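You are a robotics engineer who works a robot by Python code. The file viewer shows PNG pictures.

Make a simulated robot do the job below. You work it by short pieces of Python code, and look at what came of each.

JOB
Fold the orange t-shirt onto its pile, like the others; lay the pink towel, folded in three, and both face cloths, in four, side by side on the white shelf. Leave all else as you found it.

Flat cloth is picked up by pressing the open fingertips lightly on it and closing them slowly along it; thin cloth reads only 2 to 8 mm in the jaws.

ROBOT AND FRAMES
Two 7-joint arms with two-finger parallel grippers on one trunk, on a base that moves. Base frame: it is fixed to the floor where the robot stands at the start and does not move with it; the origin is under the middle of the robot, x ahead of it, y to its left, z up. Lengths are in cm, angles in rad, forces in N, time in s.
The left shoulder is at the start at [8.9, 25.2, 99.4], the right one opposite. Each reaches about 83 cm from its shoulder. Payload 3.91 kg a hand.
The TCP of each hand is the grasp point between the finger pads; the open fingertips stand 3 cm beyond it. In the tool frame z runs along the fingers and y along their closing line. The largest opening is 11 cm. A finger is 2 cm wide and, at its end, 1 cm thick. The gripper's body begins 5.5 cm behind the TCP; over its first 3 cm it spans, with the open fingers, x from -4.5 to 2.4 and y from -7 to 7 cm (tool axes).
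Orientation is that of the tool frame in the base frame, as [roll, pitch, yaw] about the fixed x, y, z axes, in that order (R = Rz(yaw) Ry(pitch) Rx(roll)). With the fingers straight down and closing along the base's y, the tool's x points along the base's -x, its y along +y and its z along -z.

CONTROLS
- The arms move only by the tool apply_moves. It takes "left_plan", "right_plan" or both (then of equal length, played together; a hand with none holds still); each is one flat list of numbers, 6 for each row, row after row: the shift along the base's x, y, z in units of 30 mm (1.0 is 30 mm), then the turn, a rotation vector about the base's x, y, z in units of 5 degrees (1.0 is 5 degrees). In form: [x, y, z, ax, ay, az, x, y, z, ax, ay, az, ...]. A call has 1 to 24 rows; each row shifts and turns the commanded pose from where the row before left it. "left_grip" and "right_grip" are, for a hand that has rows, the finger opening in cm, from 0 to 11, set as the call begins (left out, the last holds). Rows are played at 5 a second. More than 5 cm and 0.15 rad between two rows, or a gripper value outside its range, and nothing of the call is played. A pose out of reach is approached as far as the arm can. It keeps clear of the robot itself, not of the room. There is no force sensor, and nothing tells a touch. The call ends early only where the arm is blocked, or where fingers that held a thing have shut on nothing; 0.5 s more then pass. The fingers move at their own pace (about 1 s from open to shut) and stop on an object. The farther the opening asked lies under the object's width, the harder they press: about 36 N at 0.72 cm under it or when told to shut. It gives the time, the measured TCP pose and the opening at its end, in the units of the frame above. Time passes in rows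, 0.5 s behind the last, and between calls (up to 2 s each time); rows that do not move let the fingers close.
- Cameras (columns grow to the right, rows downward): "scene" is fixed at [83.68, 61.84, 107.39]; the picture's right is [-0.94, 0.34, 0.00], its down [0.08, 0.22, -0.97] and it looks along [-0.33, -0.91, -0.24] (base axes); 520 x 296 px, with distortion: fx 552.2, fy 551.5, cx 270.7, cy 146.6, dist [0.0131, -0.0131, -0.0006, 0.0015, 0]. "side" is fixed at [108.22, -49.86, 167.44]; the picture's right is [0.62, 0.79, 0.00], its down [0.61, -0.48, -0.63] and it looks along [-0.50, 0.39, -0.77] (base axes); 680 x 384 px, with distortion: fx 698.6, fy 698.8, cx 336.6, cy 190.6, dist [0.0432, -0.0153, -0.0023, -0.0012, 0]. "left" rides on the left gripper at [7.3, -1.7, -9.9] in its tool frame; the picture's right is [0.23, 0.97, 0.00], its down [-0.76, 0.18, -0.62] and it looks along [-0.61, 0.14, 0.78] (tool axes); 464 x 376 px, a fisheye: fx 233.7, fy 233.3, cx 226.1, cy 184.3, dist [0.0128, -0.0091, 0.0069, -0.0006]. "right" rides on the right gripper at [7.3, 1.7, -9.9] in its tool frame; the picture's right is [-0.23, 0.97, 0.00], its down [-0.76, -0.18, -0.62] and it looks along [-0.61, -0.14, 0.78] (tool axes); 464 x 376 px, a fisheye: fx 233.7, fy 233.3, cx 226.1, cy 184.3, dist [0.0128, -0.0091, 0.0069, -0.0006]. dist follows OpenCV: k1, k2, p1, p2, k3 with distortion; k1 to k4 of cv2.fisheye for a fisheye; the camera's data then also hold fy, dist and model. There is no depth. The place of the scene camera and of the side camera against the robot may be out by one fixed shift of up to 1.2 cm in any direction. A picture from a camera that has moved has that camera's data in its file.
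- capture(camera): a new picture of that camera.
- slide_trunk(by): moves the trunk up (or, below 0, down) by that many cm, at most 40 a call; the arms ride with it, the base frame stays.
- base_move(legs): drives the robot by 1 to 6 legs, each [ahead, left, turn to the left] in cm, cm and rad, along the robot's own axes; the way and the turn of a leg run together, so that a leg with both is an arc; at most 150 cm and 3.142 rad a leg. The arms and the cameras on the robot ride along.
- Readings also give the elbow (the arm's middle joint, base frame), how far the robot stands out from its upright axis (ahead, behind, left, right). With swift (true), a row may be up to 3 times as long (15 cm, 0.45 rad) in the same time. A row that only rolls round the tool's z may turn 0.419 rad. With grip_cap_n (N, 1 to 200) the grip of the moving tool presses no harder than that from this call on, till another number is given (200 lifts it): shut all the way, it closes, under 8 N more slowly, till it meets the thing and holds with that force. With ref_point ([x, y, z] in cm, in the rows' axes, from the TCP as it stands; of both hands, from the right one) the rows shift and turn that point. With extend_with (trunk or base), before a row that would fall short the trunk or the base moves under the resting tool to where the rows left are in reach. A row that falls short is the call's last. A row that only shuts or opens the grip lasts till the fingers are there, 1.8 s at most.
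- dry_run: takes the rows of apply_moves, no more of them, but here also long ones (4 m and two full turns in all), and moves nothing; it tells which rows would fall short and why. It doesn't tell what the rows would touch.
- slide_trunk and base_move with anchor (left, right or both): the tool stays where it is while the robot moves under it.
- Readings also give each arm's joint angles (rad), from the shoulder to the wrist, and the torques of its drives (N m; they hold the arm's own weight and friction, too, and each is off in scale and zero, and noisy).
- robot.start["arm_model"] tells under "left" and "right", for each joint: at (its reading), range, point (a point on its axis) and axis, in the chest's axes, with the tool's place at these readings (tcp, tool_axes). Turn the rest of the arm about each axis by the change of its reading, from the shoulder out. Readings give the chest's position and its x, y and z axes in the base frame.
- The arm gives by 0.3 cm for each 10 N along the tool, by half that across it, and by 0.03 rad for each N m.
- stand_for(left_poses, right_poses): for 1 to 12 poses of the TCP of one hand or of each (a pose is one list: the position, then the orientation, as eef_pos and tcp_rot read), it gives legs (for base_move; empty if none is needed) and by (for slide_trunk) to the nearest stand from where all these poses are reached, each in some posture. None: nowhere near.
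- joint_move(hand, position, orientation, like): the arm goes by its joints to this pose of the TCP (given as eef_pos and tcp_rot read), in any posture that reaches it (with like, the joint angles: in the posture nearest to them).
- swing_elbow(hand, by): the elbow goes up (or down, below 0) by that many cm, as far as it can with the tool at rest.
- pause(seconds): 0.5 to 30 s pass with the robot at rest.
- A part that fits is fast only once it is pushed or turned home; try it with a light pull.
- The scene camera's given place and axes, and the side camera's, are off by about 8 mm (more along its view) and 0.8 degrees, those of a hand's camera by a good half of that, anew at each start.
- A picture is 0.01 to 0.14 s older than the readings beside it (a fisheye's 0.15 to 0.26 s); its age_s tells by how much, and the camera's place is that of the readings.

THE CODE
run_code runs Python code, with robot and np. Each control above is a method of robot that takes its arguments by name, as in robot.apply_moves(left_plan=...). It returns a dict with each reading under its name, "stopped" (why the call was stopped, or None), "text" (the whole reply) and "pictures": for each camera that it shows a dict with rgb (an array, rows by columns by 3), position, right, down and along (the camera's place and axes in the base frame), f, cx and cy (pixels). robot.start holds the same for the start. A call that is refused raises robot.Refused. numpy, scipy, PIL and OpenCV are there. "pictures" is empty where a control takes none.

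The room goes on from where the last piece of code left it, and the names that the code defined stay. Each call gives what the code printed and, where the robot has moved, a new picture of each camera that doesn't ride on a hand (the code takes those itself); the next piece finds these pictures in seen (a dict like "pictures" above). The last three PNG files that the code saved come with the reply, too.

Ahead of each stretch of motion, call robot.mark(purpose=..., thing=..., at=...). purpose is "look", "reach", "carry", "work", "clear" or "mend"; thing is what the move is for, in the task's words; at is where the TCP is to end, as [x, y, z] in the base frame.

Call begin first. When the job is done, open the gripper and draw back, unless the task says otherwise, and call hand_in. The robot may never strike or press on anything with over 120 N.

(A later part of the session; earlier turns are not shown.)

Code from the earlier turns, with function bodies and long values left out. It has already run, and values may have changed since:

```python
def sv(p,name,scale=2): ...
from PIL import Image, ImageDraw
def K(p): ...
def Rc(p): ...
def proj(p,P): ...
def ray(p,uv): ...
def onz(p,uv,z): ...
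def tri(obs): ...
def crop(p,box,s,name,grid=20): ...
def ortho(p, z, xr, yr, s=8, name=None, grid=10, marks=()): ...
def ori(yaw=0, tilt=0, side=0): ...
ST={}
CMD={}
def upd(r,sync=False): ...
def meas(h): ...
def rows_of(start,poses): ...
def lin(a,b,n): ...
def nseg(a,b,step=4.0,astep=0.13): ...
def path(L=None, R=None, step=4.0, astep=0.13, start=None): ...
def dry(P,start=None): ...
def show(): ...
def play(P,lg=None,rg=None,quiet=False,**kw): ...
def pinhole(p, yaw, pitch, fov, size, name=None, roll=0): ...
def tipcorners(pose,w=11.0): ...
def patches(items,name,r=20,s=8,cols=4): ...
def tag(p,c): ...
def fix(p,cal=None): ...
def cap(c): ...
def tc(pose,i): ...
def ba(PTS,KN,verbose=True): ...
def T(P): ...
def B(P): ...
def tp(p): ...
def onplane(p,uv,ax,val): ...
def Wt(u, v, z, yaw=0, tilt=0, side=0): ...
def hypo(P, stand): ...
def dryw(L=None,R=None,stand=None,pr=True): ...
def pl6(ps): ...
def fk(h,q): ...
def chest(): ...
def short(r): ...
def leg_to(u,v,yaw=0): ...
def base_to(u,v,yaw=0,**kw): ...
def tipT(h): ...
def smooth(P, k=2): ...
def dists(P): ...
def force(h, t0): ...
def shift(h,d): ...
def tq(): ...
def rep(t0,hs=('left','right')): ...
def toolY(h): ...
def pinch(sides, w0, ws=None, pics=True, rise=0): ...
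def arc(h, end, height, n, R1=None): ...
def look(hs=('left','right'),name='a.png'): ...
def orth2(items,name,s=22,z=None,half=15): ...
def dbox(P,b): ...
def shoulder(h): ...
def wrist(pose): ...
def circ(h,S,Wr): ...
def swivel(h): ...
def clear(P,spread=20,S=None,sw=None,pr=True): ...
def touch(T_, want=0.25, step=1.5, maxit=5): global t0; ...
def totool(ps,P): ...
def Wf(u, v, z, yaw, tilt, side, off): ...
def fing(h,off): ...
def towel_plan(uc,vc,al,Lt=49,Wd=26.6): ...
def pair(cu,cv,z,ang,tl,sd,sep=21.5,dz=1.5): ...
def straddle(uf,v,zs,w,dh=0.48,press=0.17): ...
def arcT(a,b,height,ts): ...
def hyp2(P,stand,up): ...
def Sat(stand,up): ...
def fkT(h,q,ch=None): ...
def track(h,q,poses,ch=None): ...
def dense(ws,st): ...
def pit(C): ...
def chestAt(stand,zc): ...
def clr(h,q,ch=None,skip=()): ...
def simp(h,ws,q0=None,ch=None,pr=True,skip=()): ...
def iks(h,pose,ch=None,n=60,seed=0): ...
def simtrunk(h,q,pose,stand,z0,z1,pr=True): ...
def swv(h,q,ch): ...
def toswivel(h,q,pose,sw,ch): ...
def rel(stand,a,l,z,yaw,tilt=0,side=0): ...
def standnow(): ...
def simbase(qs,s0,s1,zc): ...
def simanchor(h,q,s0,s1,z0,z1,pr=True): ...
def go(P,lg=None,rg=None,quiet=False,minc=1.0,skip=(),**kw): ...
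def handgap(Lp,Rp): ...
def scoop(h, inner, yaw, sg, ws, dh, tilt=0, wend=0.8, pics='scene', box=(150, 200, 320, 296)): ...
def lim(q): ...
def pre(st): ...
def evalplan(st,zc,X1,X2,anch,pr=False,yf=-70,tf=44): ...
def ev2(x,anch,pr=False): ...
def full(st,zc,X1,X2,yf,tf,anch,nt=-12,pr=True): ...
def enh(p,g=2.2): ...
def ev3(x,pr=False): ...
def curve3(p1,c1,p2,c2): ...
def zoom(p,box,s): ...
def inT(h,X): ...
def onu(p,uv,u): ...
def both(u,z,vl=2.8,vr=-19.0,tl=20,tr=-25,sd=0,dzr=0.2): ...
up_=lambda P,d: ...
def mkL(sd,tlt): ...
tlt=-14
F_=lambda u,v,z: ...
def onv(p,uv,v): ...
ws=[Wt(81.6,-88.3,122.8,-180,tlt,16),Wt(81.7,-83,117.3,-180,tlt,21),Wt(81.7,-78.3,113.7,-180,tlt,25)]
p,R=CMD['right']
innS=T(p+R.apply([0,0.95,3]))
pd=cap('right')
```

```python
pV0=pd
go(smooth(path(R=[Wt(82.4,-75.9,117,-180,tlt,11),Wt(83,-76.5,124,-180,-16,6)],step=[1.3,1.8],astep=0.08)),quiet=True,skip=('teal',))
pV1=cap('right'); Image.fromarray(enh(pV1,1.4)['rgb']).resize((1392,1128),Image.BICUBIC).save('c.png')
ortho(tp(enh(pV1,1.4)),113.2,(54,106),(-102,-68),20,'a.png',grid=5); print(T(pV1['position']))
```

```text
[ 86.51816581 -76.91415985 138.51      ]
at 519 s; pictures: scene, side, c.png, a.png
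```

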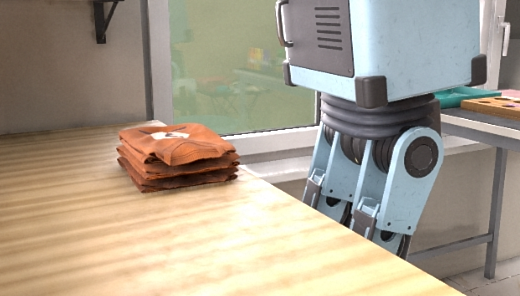

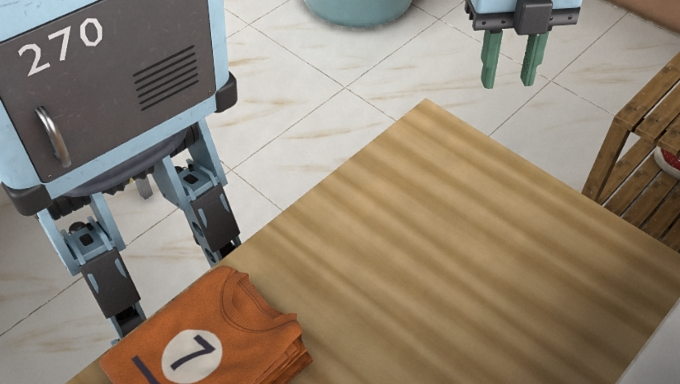

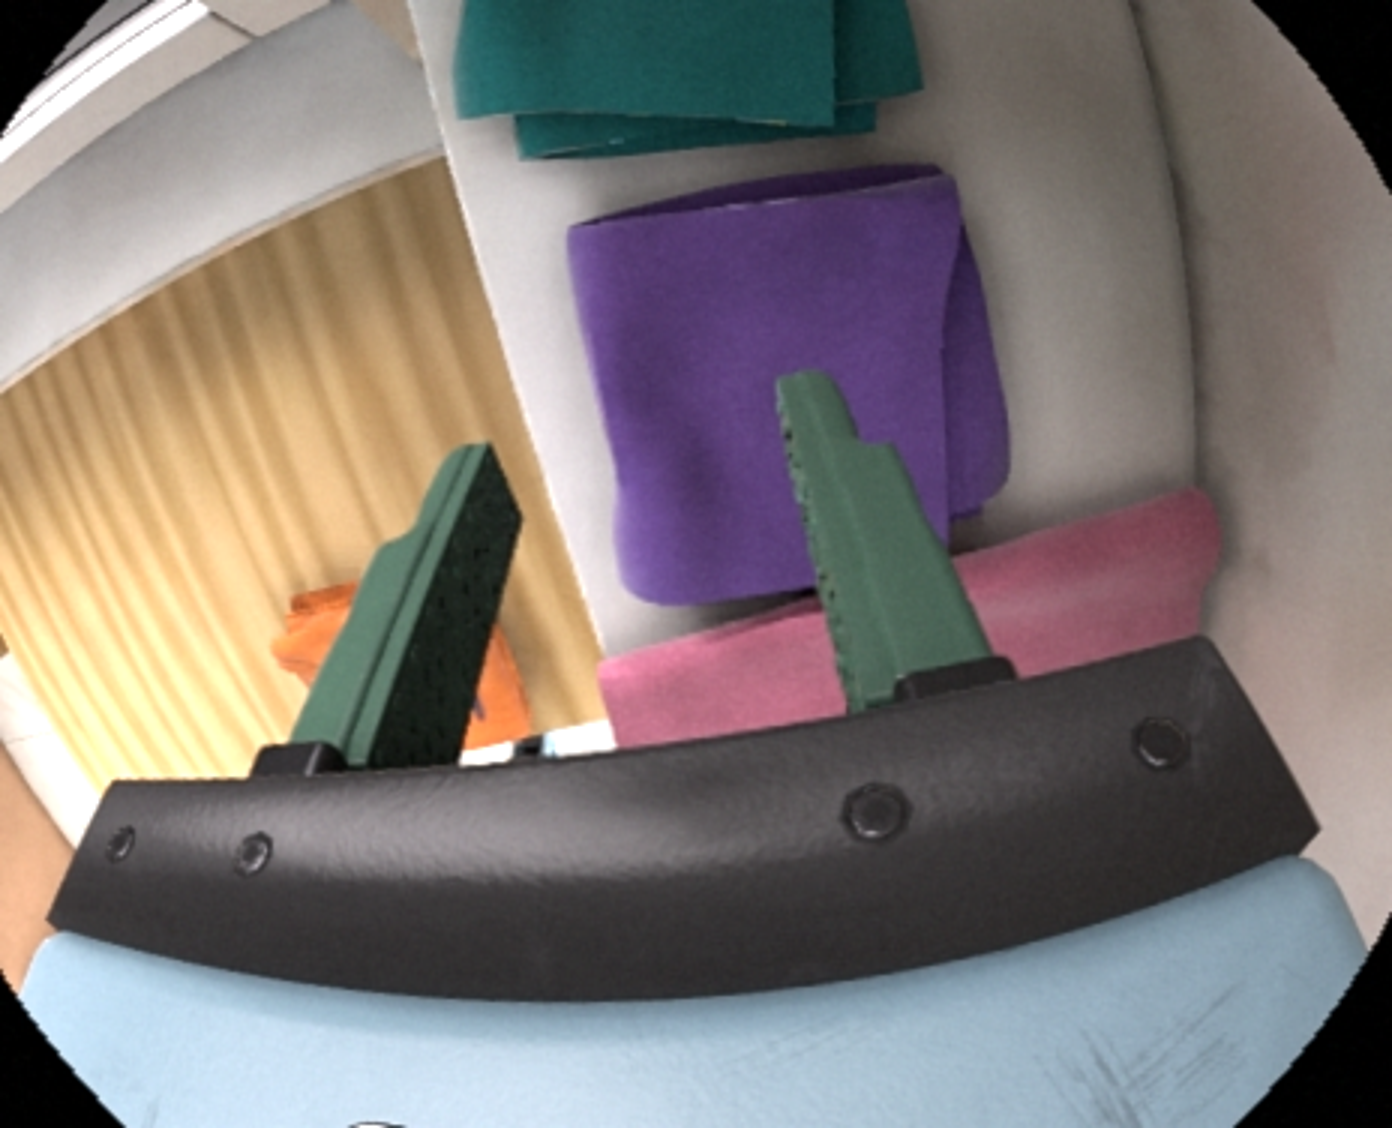

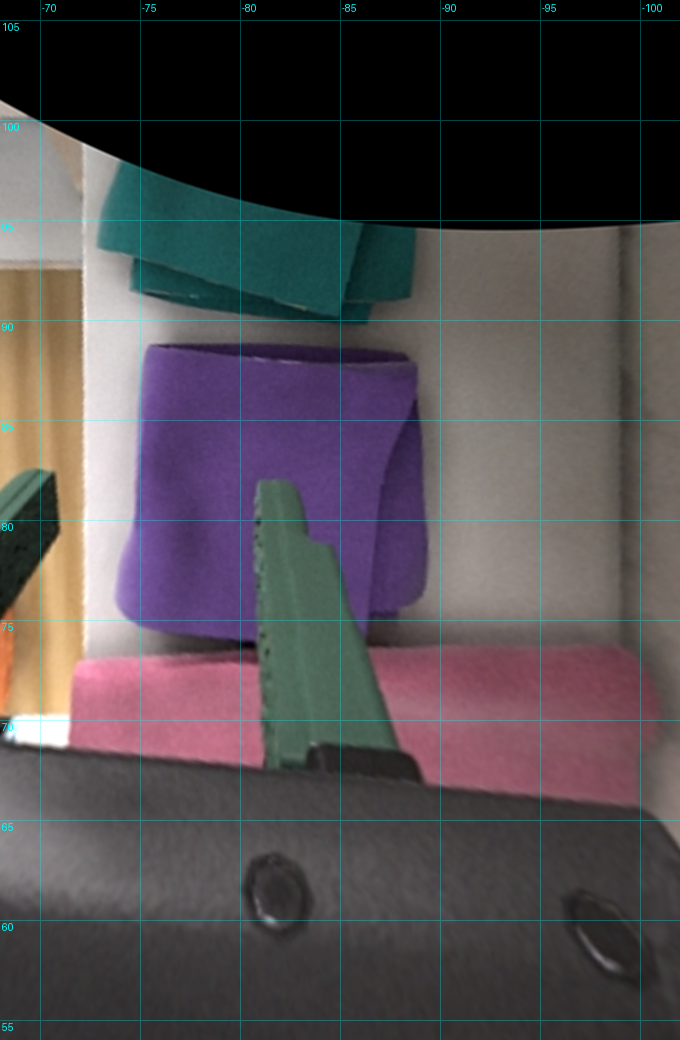

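```python
crop(enh(pV0,1.9),(330,10,464,260),5,'a.png',10); crop(enh(pV1,1.7),(280,40,420,230),6,'b.png',10)
v0,v1=tp(pV0),tp(pV1)
print('far top corner',tri([(v0,(388,33)),(v1,(317,59.5))]))
print('towel back corner',tri([(v0,(447,174)),(v1,(399,164))]),tri([(v0,(456,188)),(v1,(406,176))]))
print('front far',tri([(v0,(177.5,50)),(v1,(189.5,77))]))
```

```text
far top corner (array([ 87.4 , -87.76, 115.32]), array([0.15, 0.15]))
towel back corner (array([ 73.09, -99.64, 112.76]), array([0.02, 0.02])) (array([ 71.87, -99.77, 114.26]), array([0.03, 0.03]))
front far (array([ 88.51, -75.51, 113.07]), array([0.14, 0.14]))
at 519 s; pictures: a.png, b.png
```

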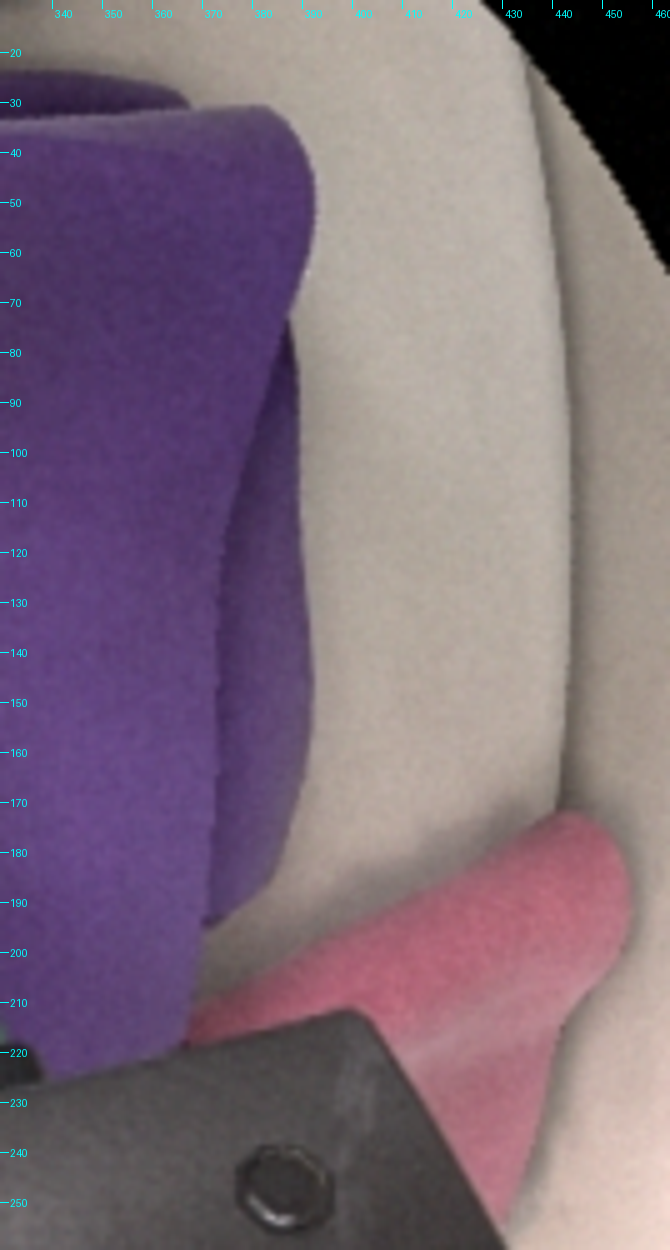

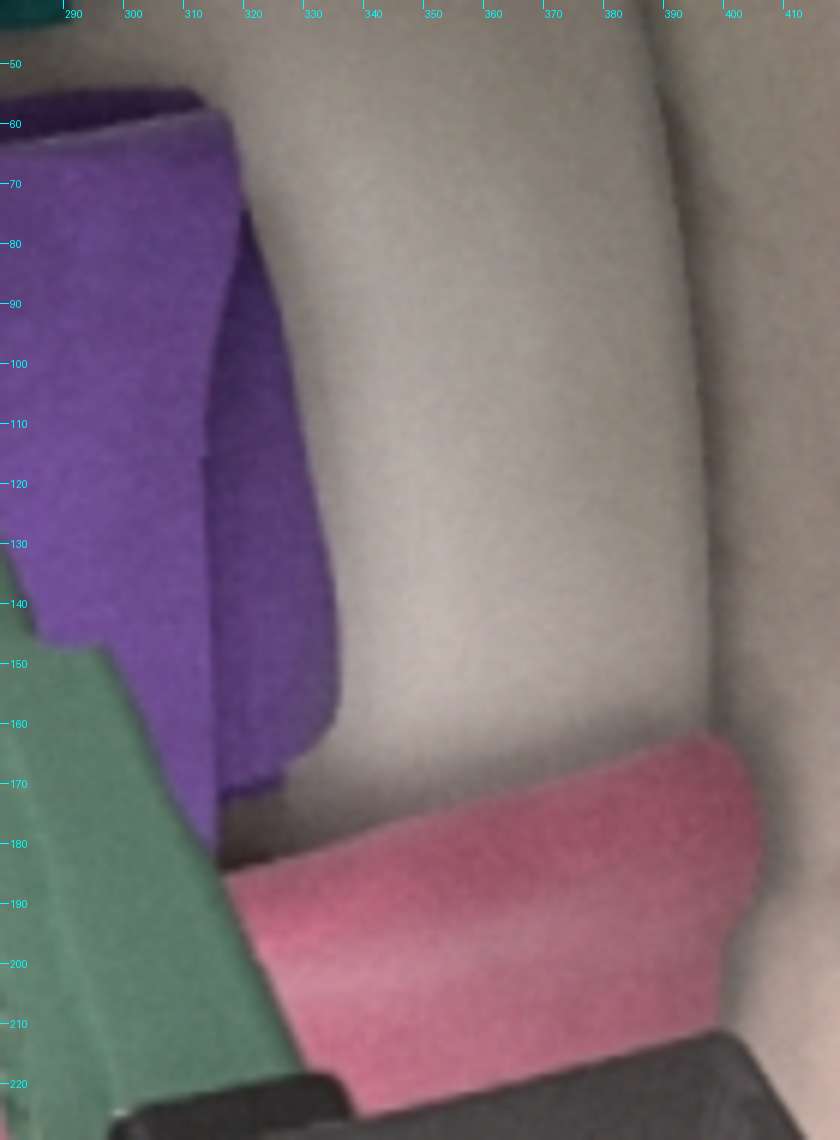

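```python
Pp=Wt(86.4,-83.2,113.25,-180,-12,0)
simp('right',[up_(Pp,4),Pp],skip=('teal',))
robot.mark(purpose='work',thing='purple face cloth',at=Pp[0].tolist())
t0=tq()
go(smooth(path(R=[Wt(86,-82.5,119,-180,-13,1),up_(Pp,3.2)],step=1.8,astep=0.08),1),quiet=True,skip=('teal',))
t0=tq()
go(path(R=[up_(Pp,0.8),Pp],step=[0.8,0.4]),quiet=True,skip=('teal',)); rep(t0,['right'])
pV2=cap('right'); Image.fromarray(enh(pV2,1.5)['rgb']).resize((928,752),Image.BICUBIC).save('c.png')
```

```text
[ 86. -83. 117.] [ 1.93  0.69 -1.6   0.87 -1.53  1.57  0.07] elb [ 52. -82. 132.] (8.1, 'elbow', 'wall') err 0.0 lim j6 0.44
   [ 86. -83. 113.] [ 1.87  0.73 -1.61  0.94 -1.53  1.5   0.1 ] elb [ 51. -83. 130.] (8.5, 'elbow', 'towel') err 0.0 lim j6 0.51
  right tip [ 86.42 -83.37 113.6 ] dz 0.35 F [ 1.4 -0.7  6.5] w 5.38;
at 522 s; pictures: scene, side, c.png
```

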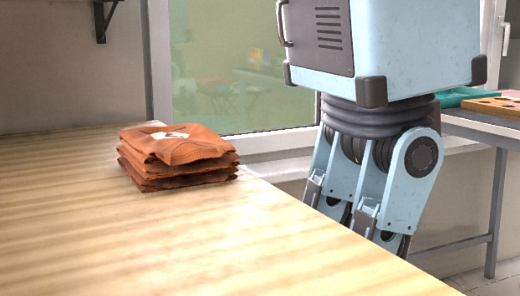

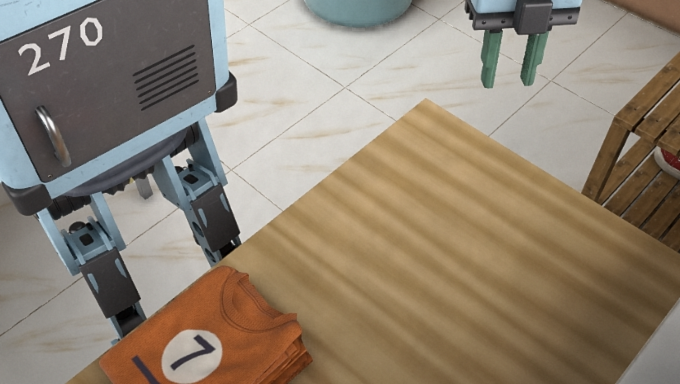

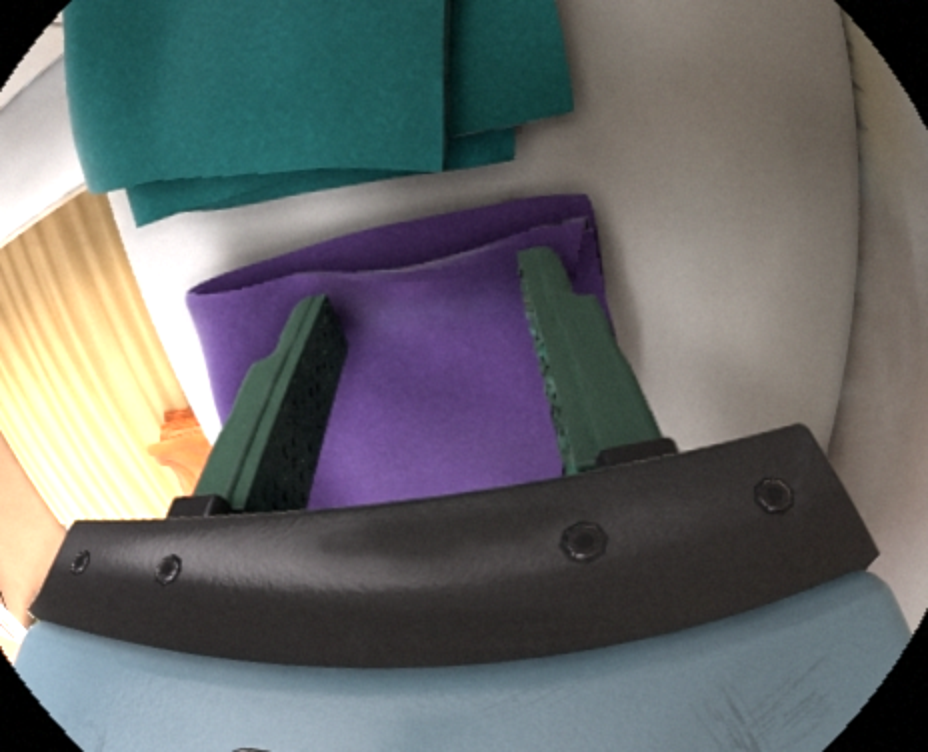

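```python
robot.mark(purpose='clear',thing='purple face cloth',at=Wt(84,-66,127,-125,6,10)[0].tolist())
go(smooth(path(R=[up_(Pp,2.5),Wt(86,-81,121.5,-176,-12,3)],step=[1.2,1.8],astep=0.1),1),quiet=True,skip=('teal',))
pV3=cap('right')
W2=Wt(84,-67,126.5,-125,6,10); simp('right',[W2])
go(path(R=[W2],step=1.8,astep=0.11),quiet=True)
pV4=cap('right')
Image.fromarray(enh(pV3,1.4)['rgb']).resize((1392,1128),Image.BICUBIC).save('b.png')
Image.fromarray(enh(pV4,1.4)['rgb']).resize((1392,1128),Image.BICUBIC).save('c.png')
ortho(tp(enh(pV4,1.4)),113.0,(52,108),(-104,-68),18,'a.png',grid=5)
```

```text
[ 84. -67. 126.] [ 2.1   0.4  -1.61  0.97 -1.54  1.88 -0.54] elb [ 55. -74. 138.] (10.7, 'elbow', 'wall') err 0.0 lim j6 0.13
at 526 s; pictures: scene, side, b.png, c.png, a.png
```

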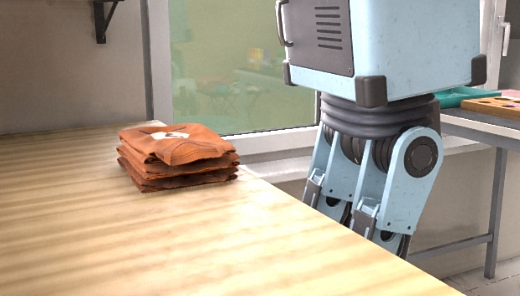

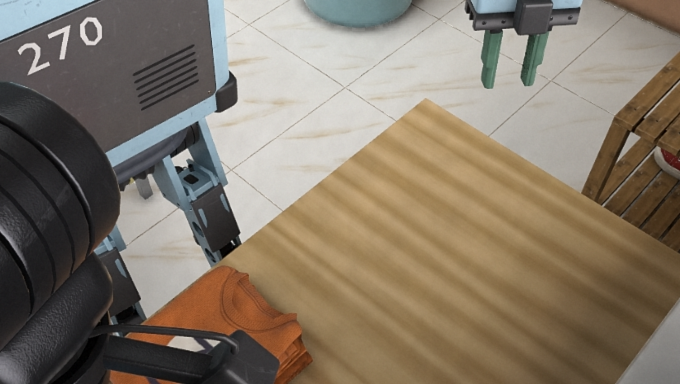

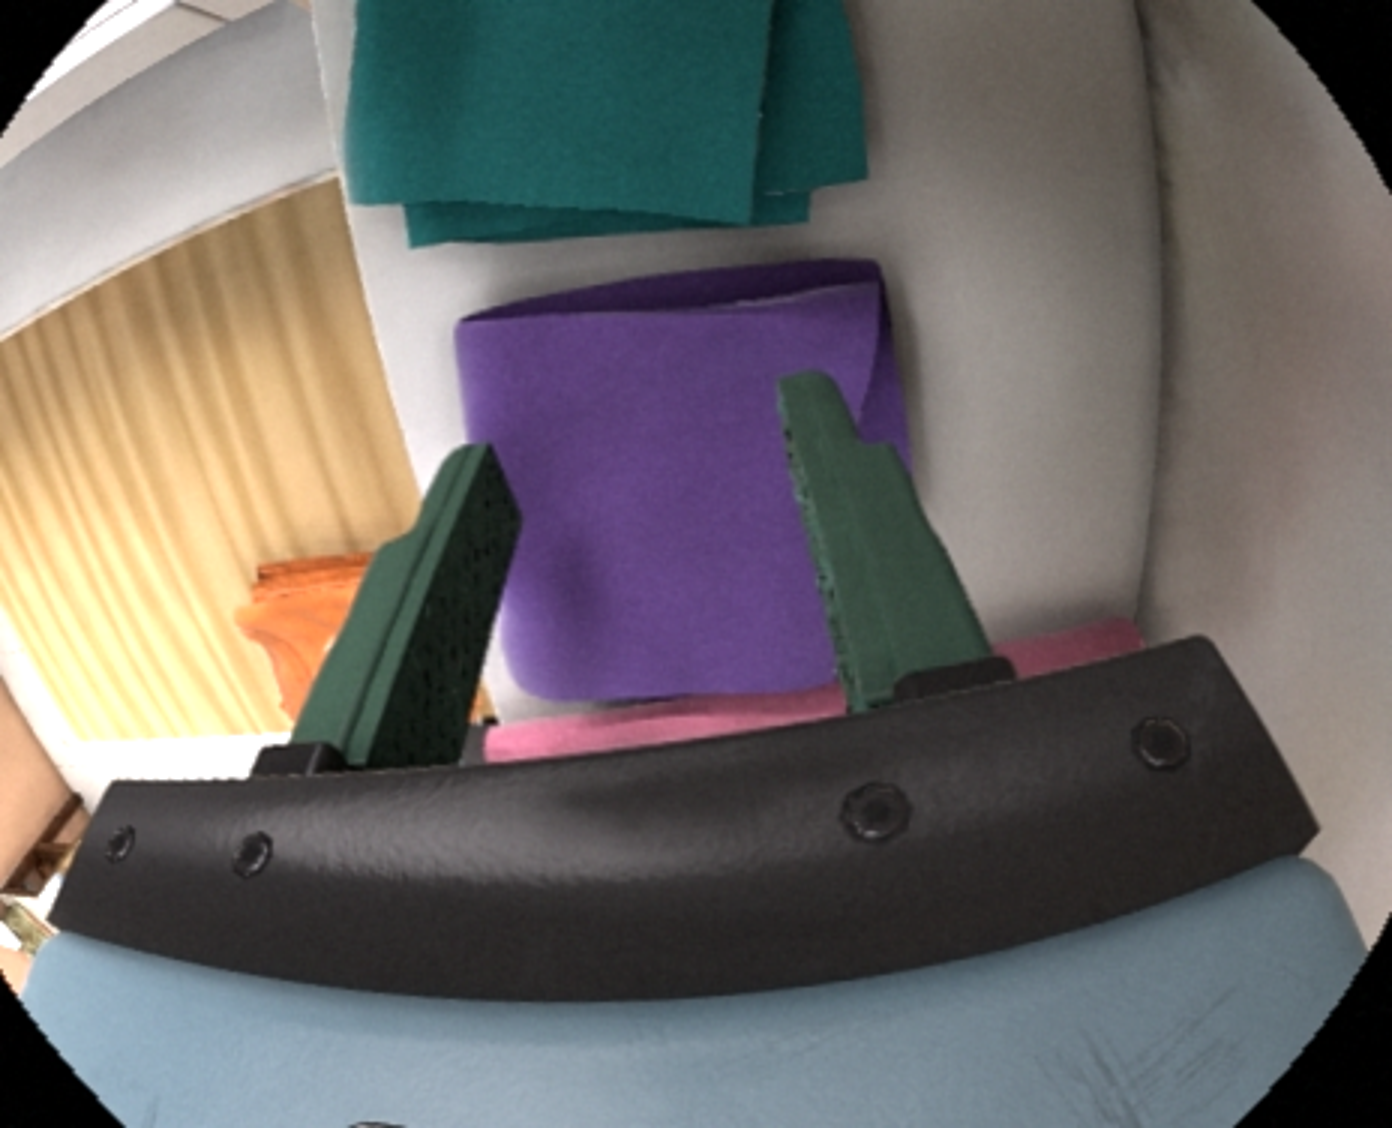

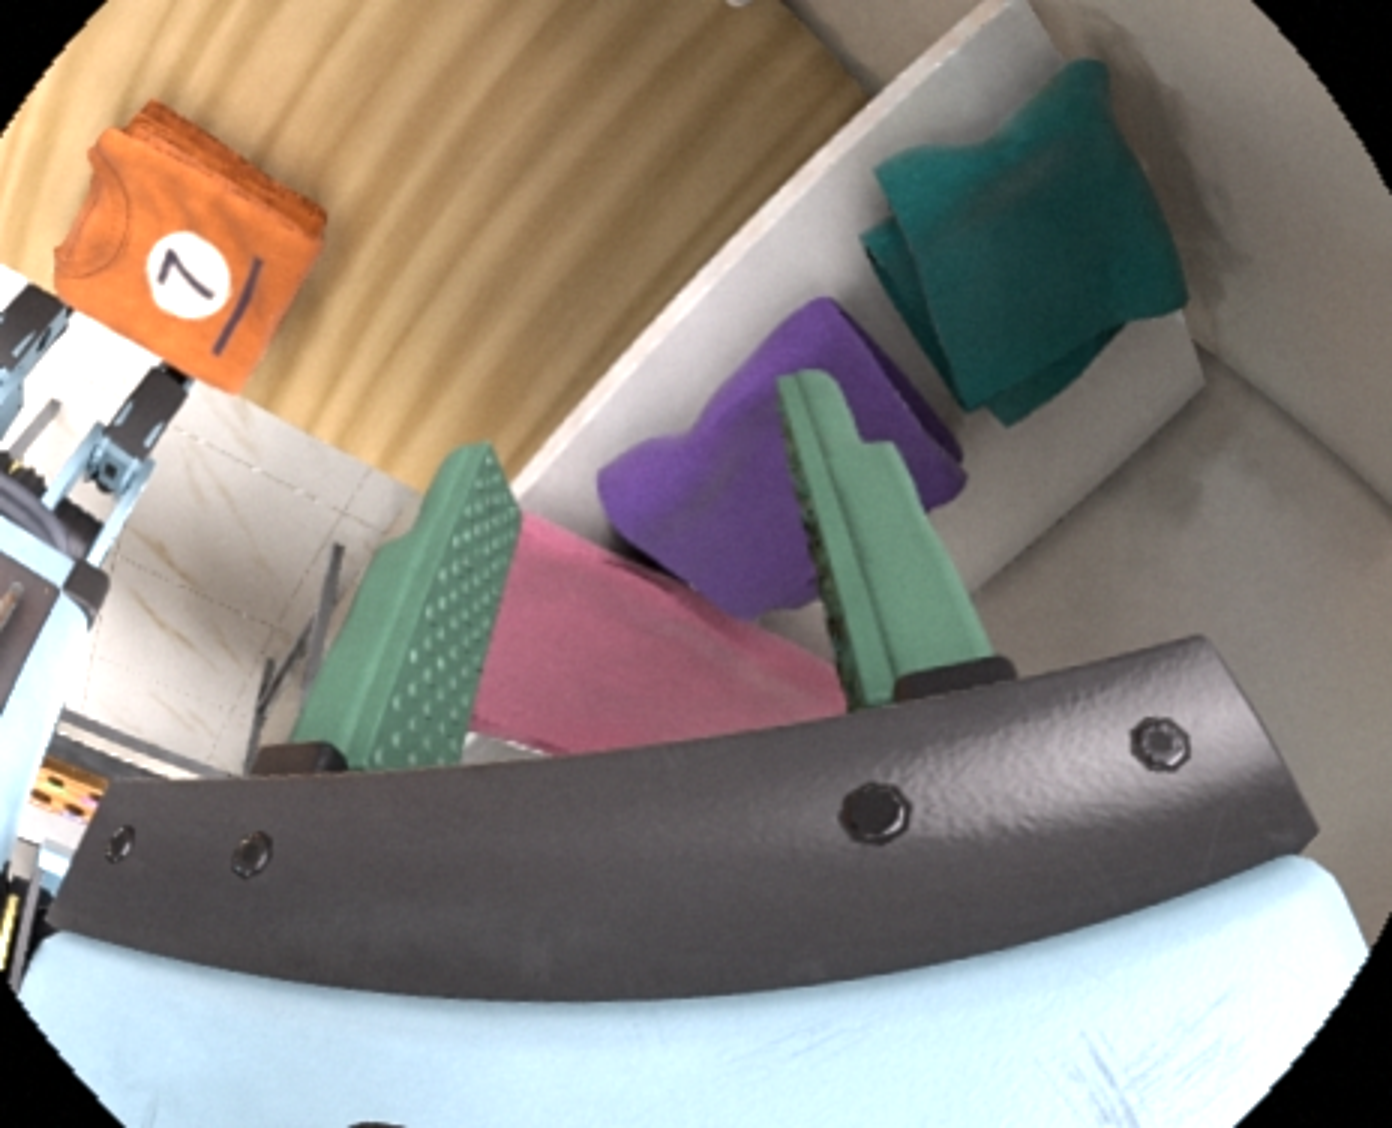

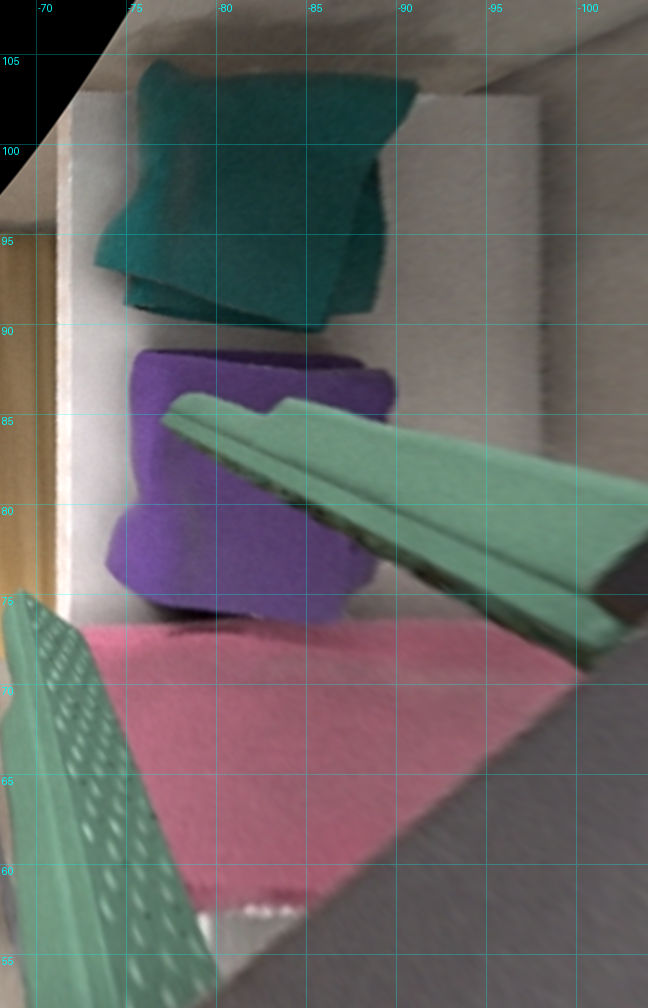

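```python
W3=Wt(76,-55,126,-98,-4,6); simp('right',[W3])
robot.mark(purpose='clear',thing='purple face cloth',at=W3[0].tolist())
go(path(R=[W3],step=1.8,astep=0.1),rg=11)
pV5=cap('right'); pS=cap('side'); pC=cap('scene')
Image.fromarray(enh(pV5,1.3)['rgb']).resize((1392,1128),Image.BICUBIC).save('c.png')
ortho(tp(enh(pV5,1.3)),113.0,(52,108),(-104,-68),18,'a.png',grid=5)
crop(pC,(90,100,270,210),7,'b.png',0)
```

```text
[ 76. -55. 126.] [ 2.07  0.51 -1.46  1.46 -1.32  1.78 -0.53] elb [ 54. -77. 137.] (14.6, 'elbow', 'wall') err 0.0 lim j6 0.23
left [ 72.07   3.96 113.59] err [ 0.03 -0.12  0.02] aerr 0.001 w 3.58 q [1.278, 1.145, -0.855, 2.04, 1.534, -1.799, 0.211] elb [47.6, 23.8, 121.31]
right [ 82.71 -44.25 129.03] err [ 0.05 -0.27  0.05] aerr 0.007 w 11.01 q [2.112, 0.52, -1.524, 1.468, -1.285, 1.737, -0.545] elb [63.51, -69.39, 138.31]
t 528.0 base [33.92, -31.34, 0.036] chest [32.39, -31.3, 126.19] out [56.0, 28.0, 62.0, 46.0] trunk [-51.3, 0.1]
at 528 s; pictures: scene, side, c.png, a.png, b.png
```

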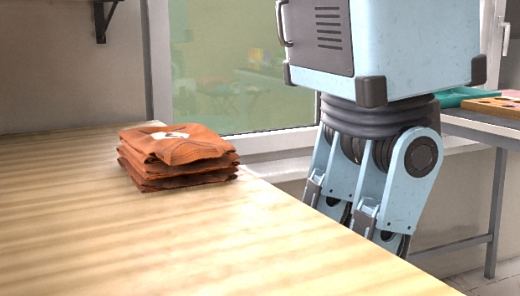

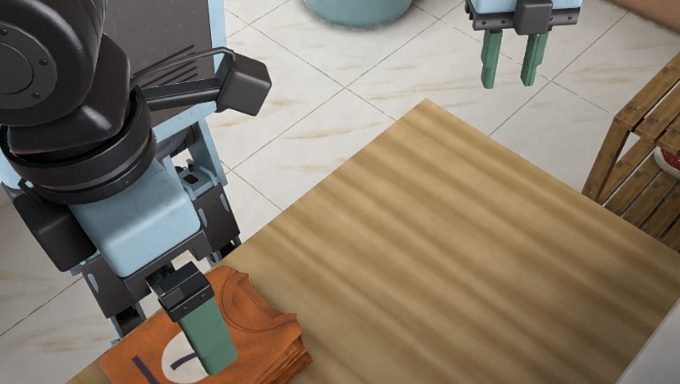

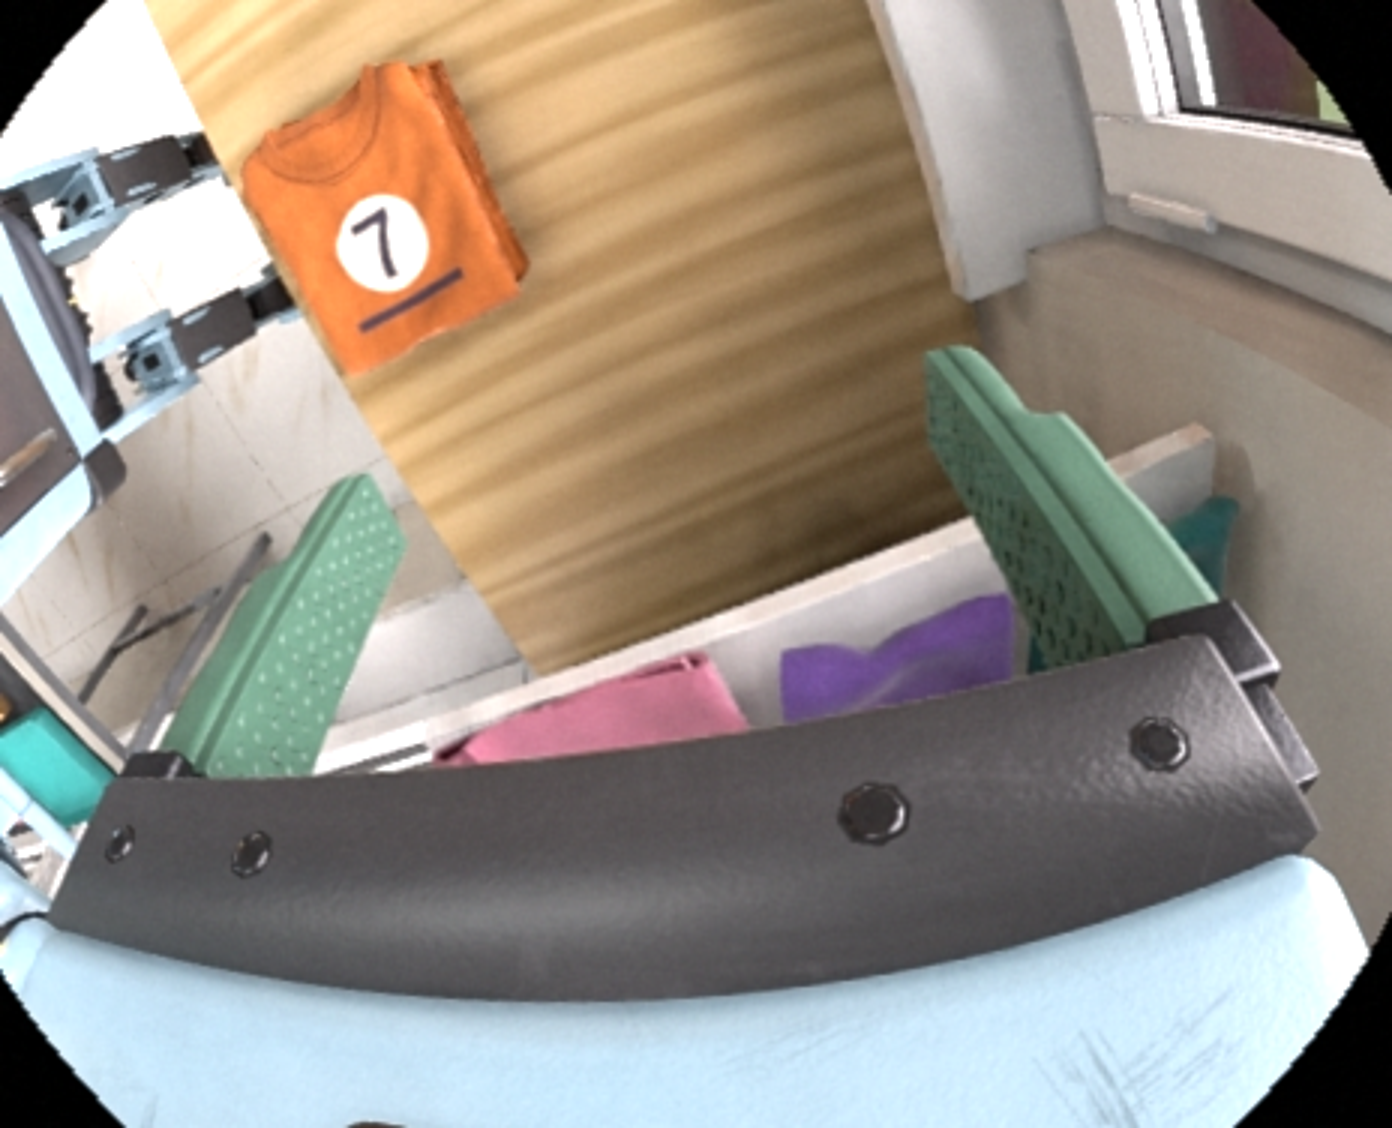

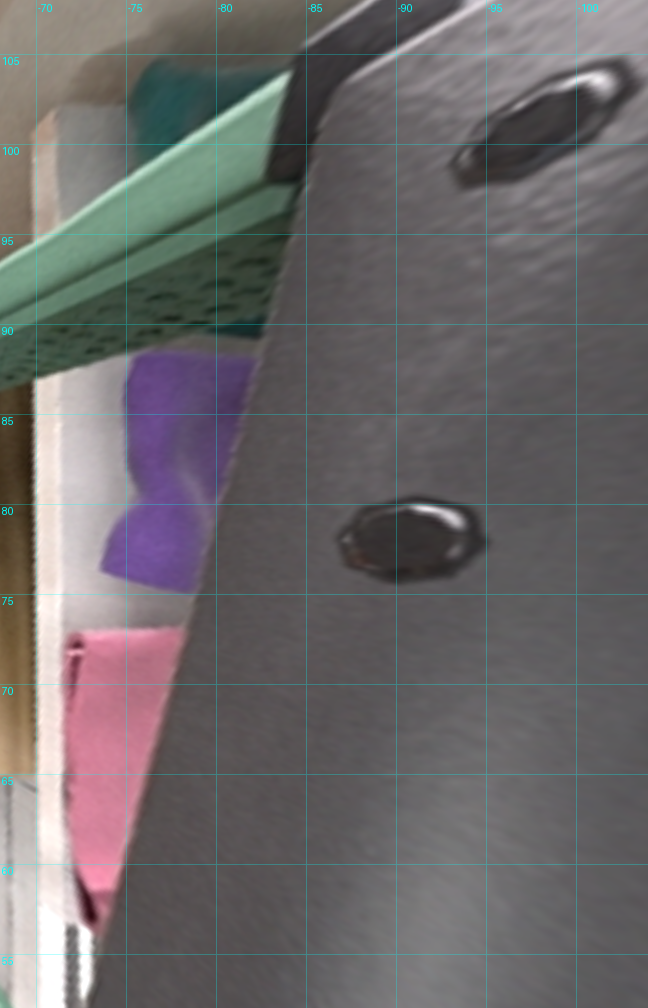

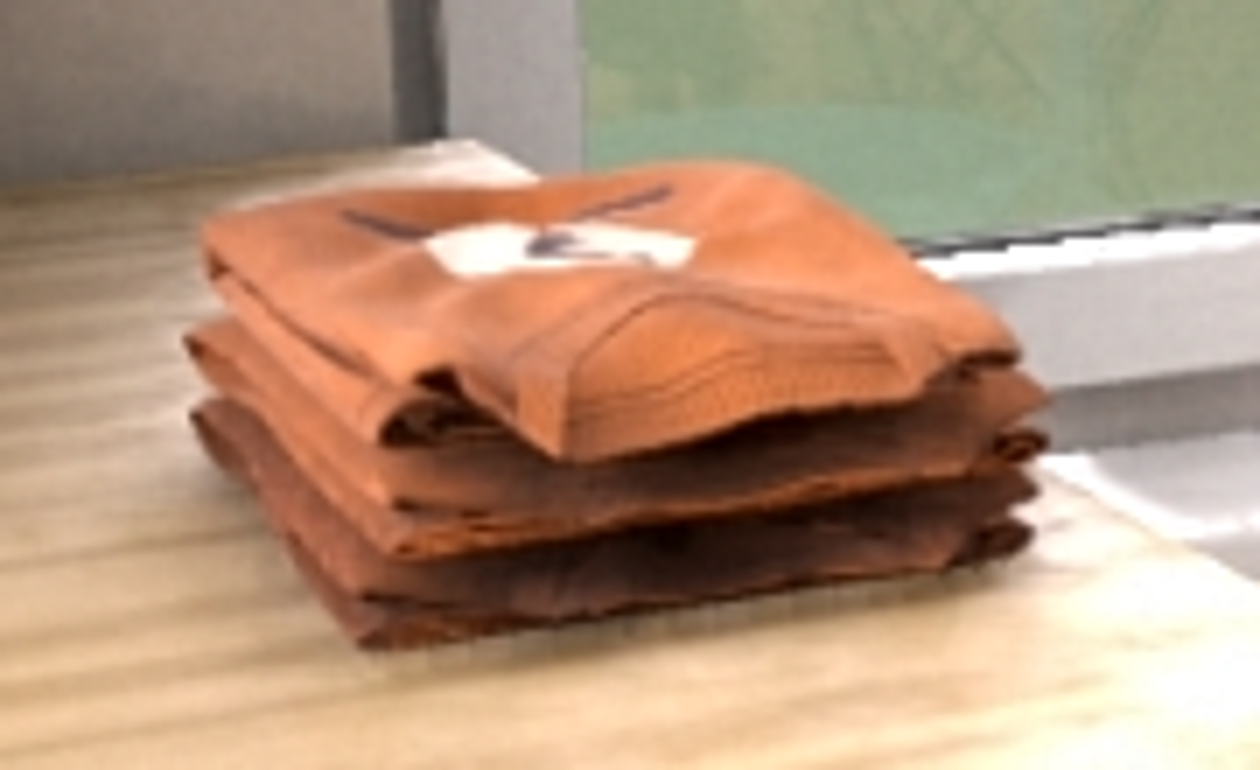

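Request:
hand_in()

```text
Handed in.
```

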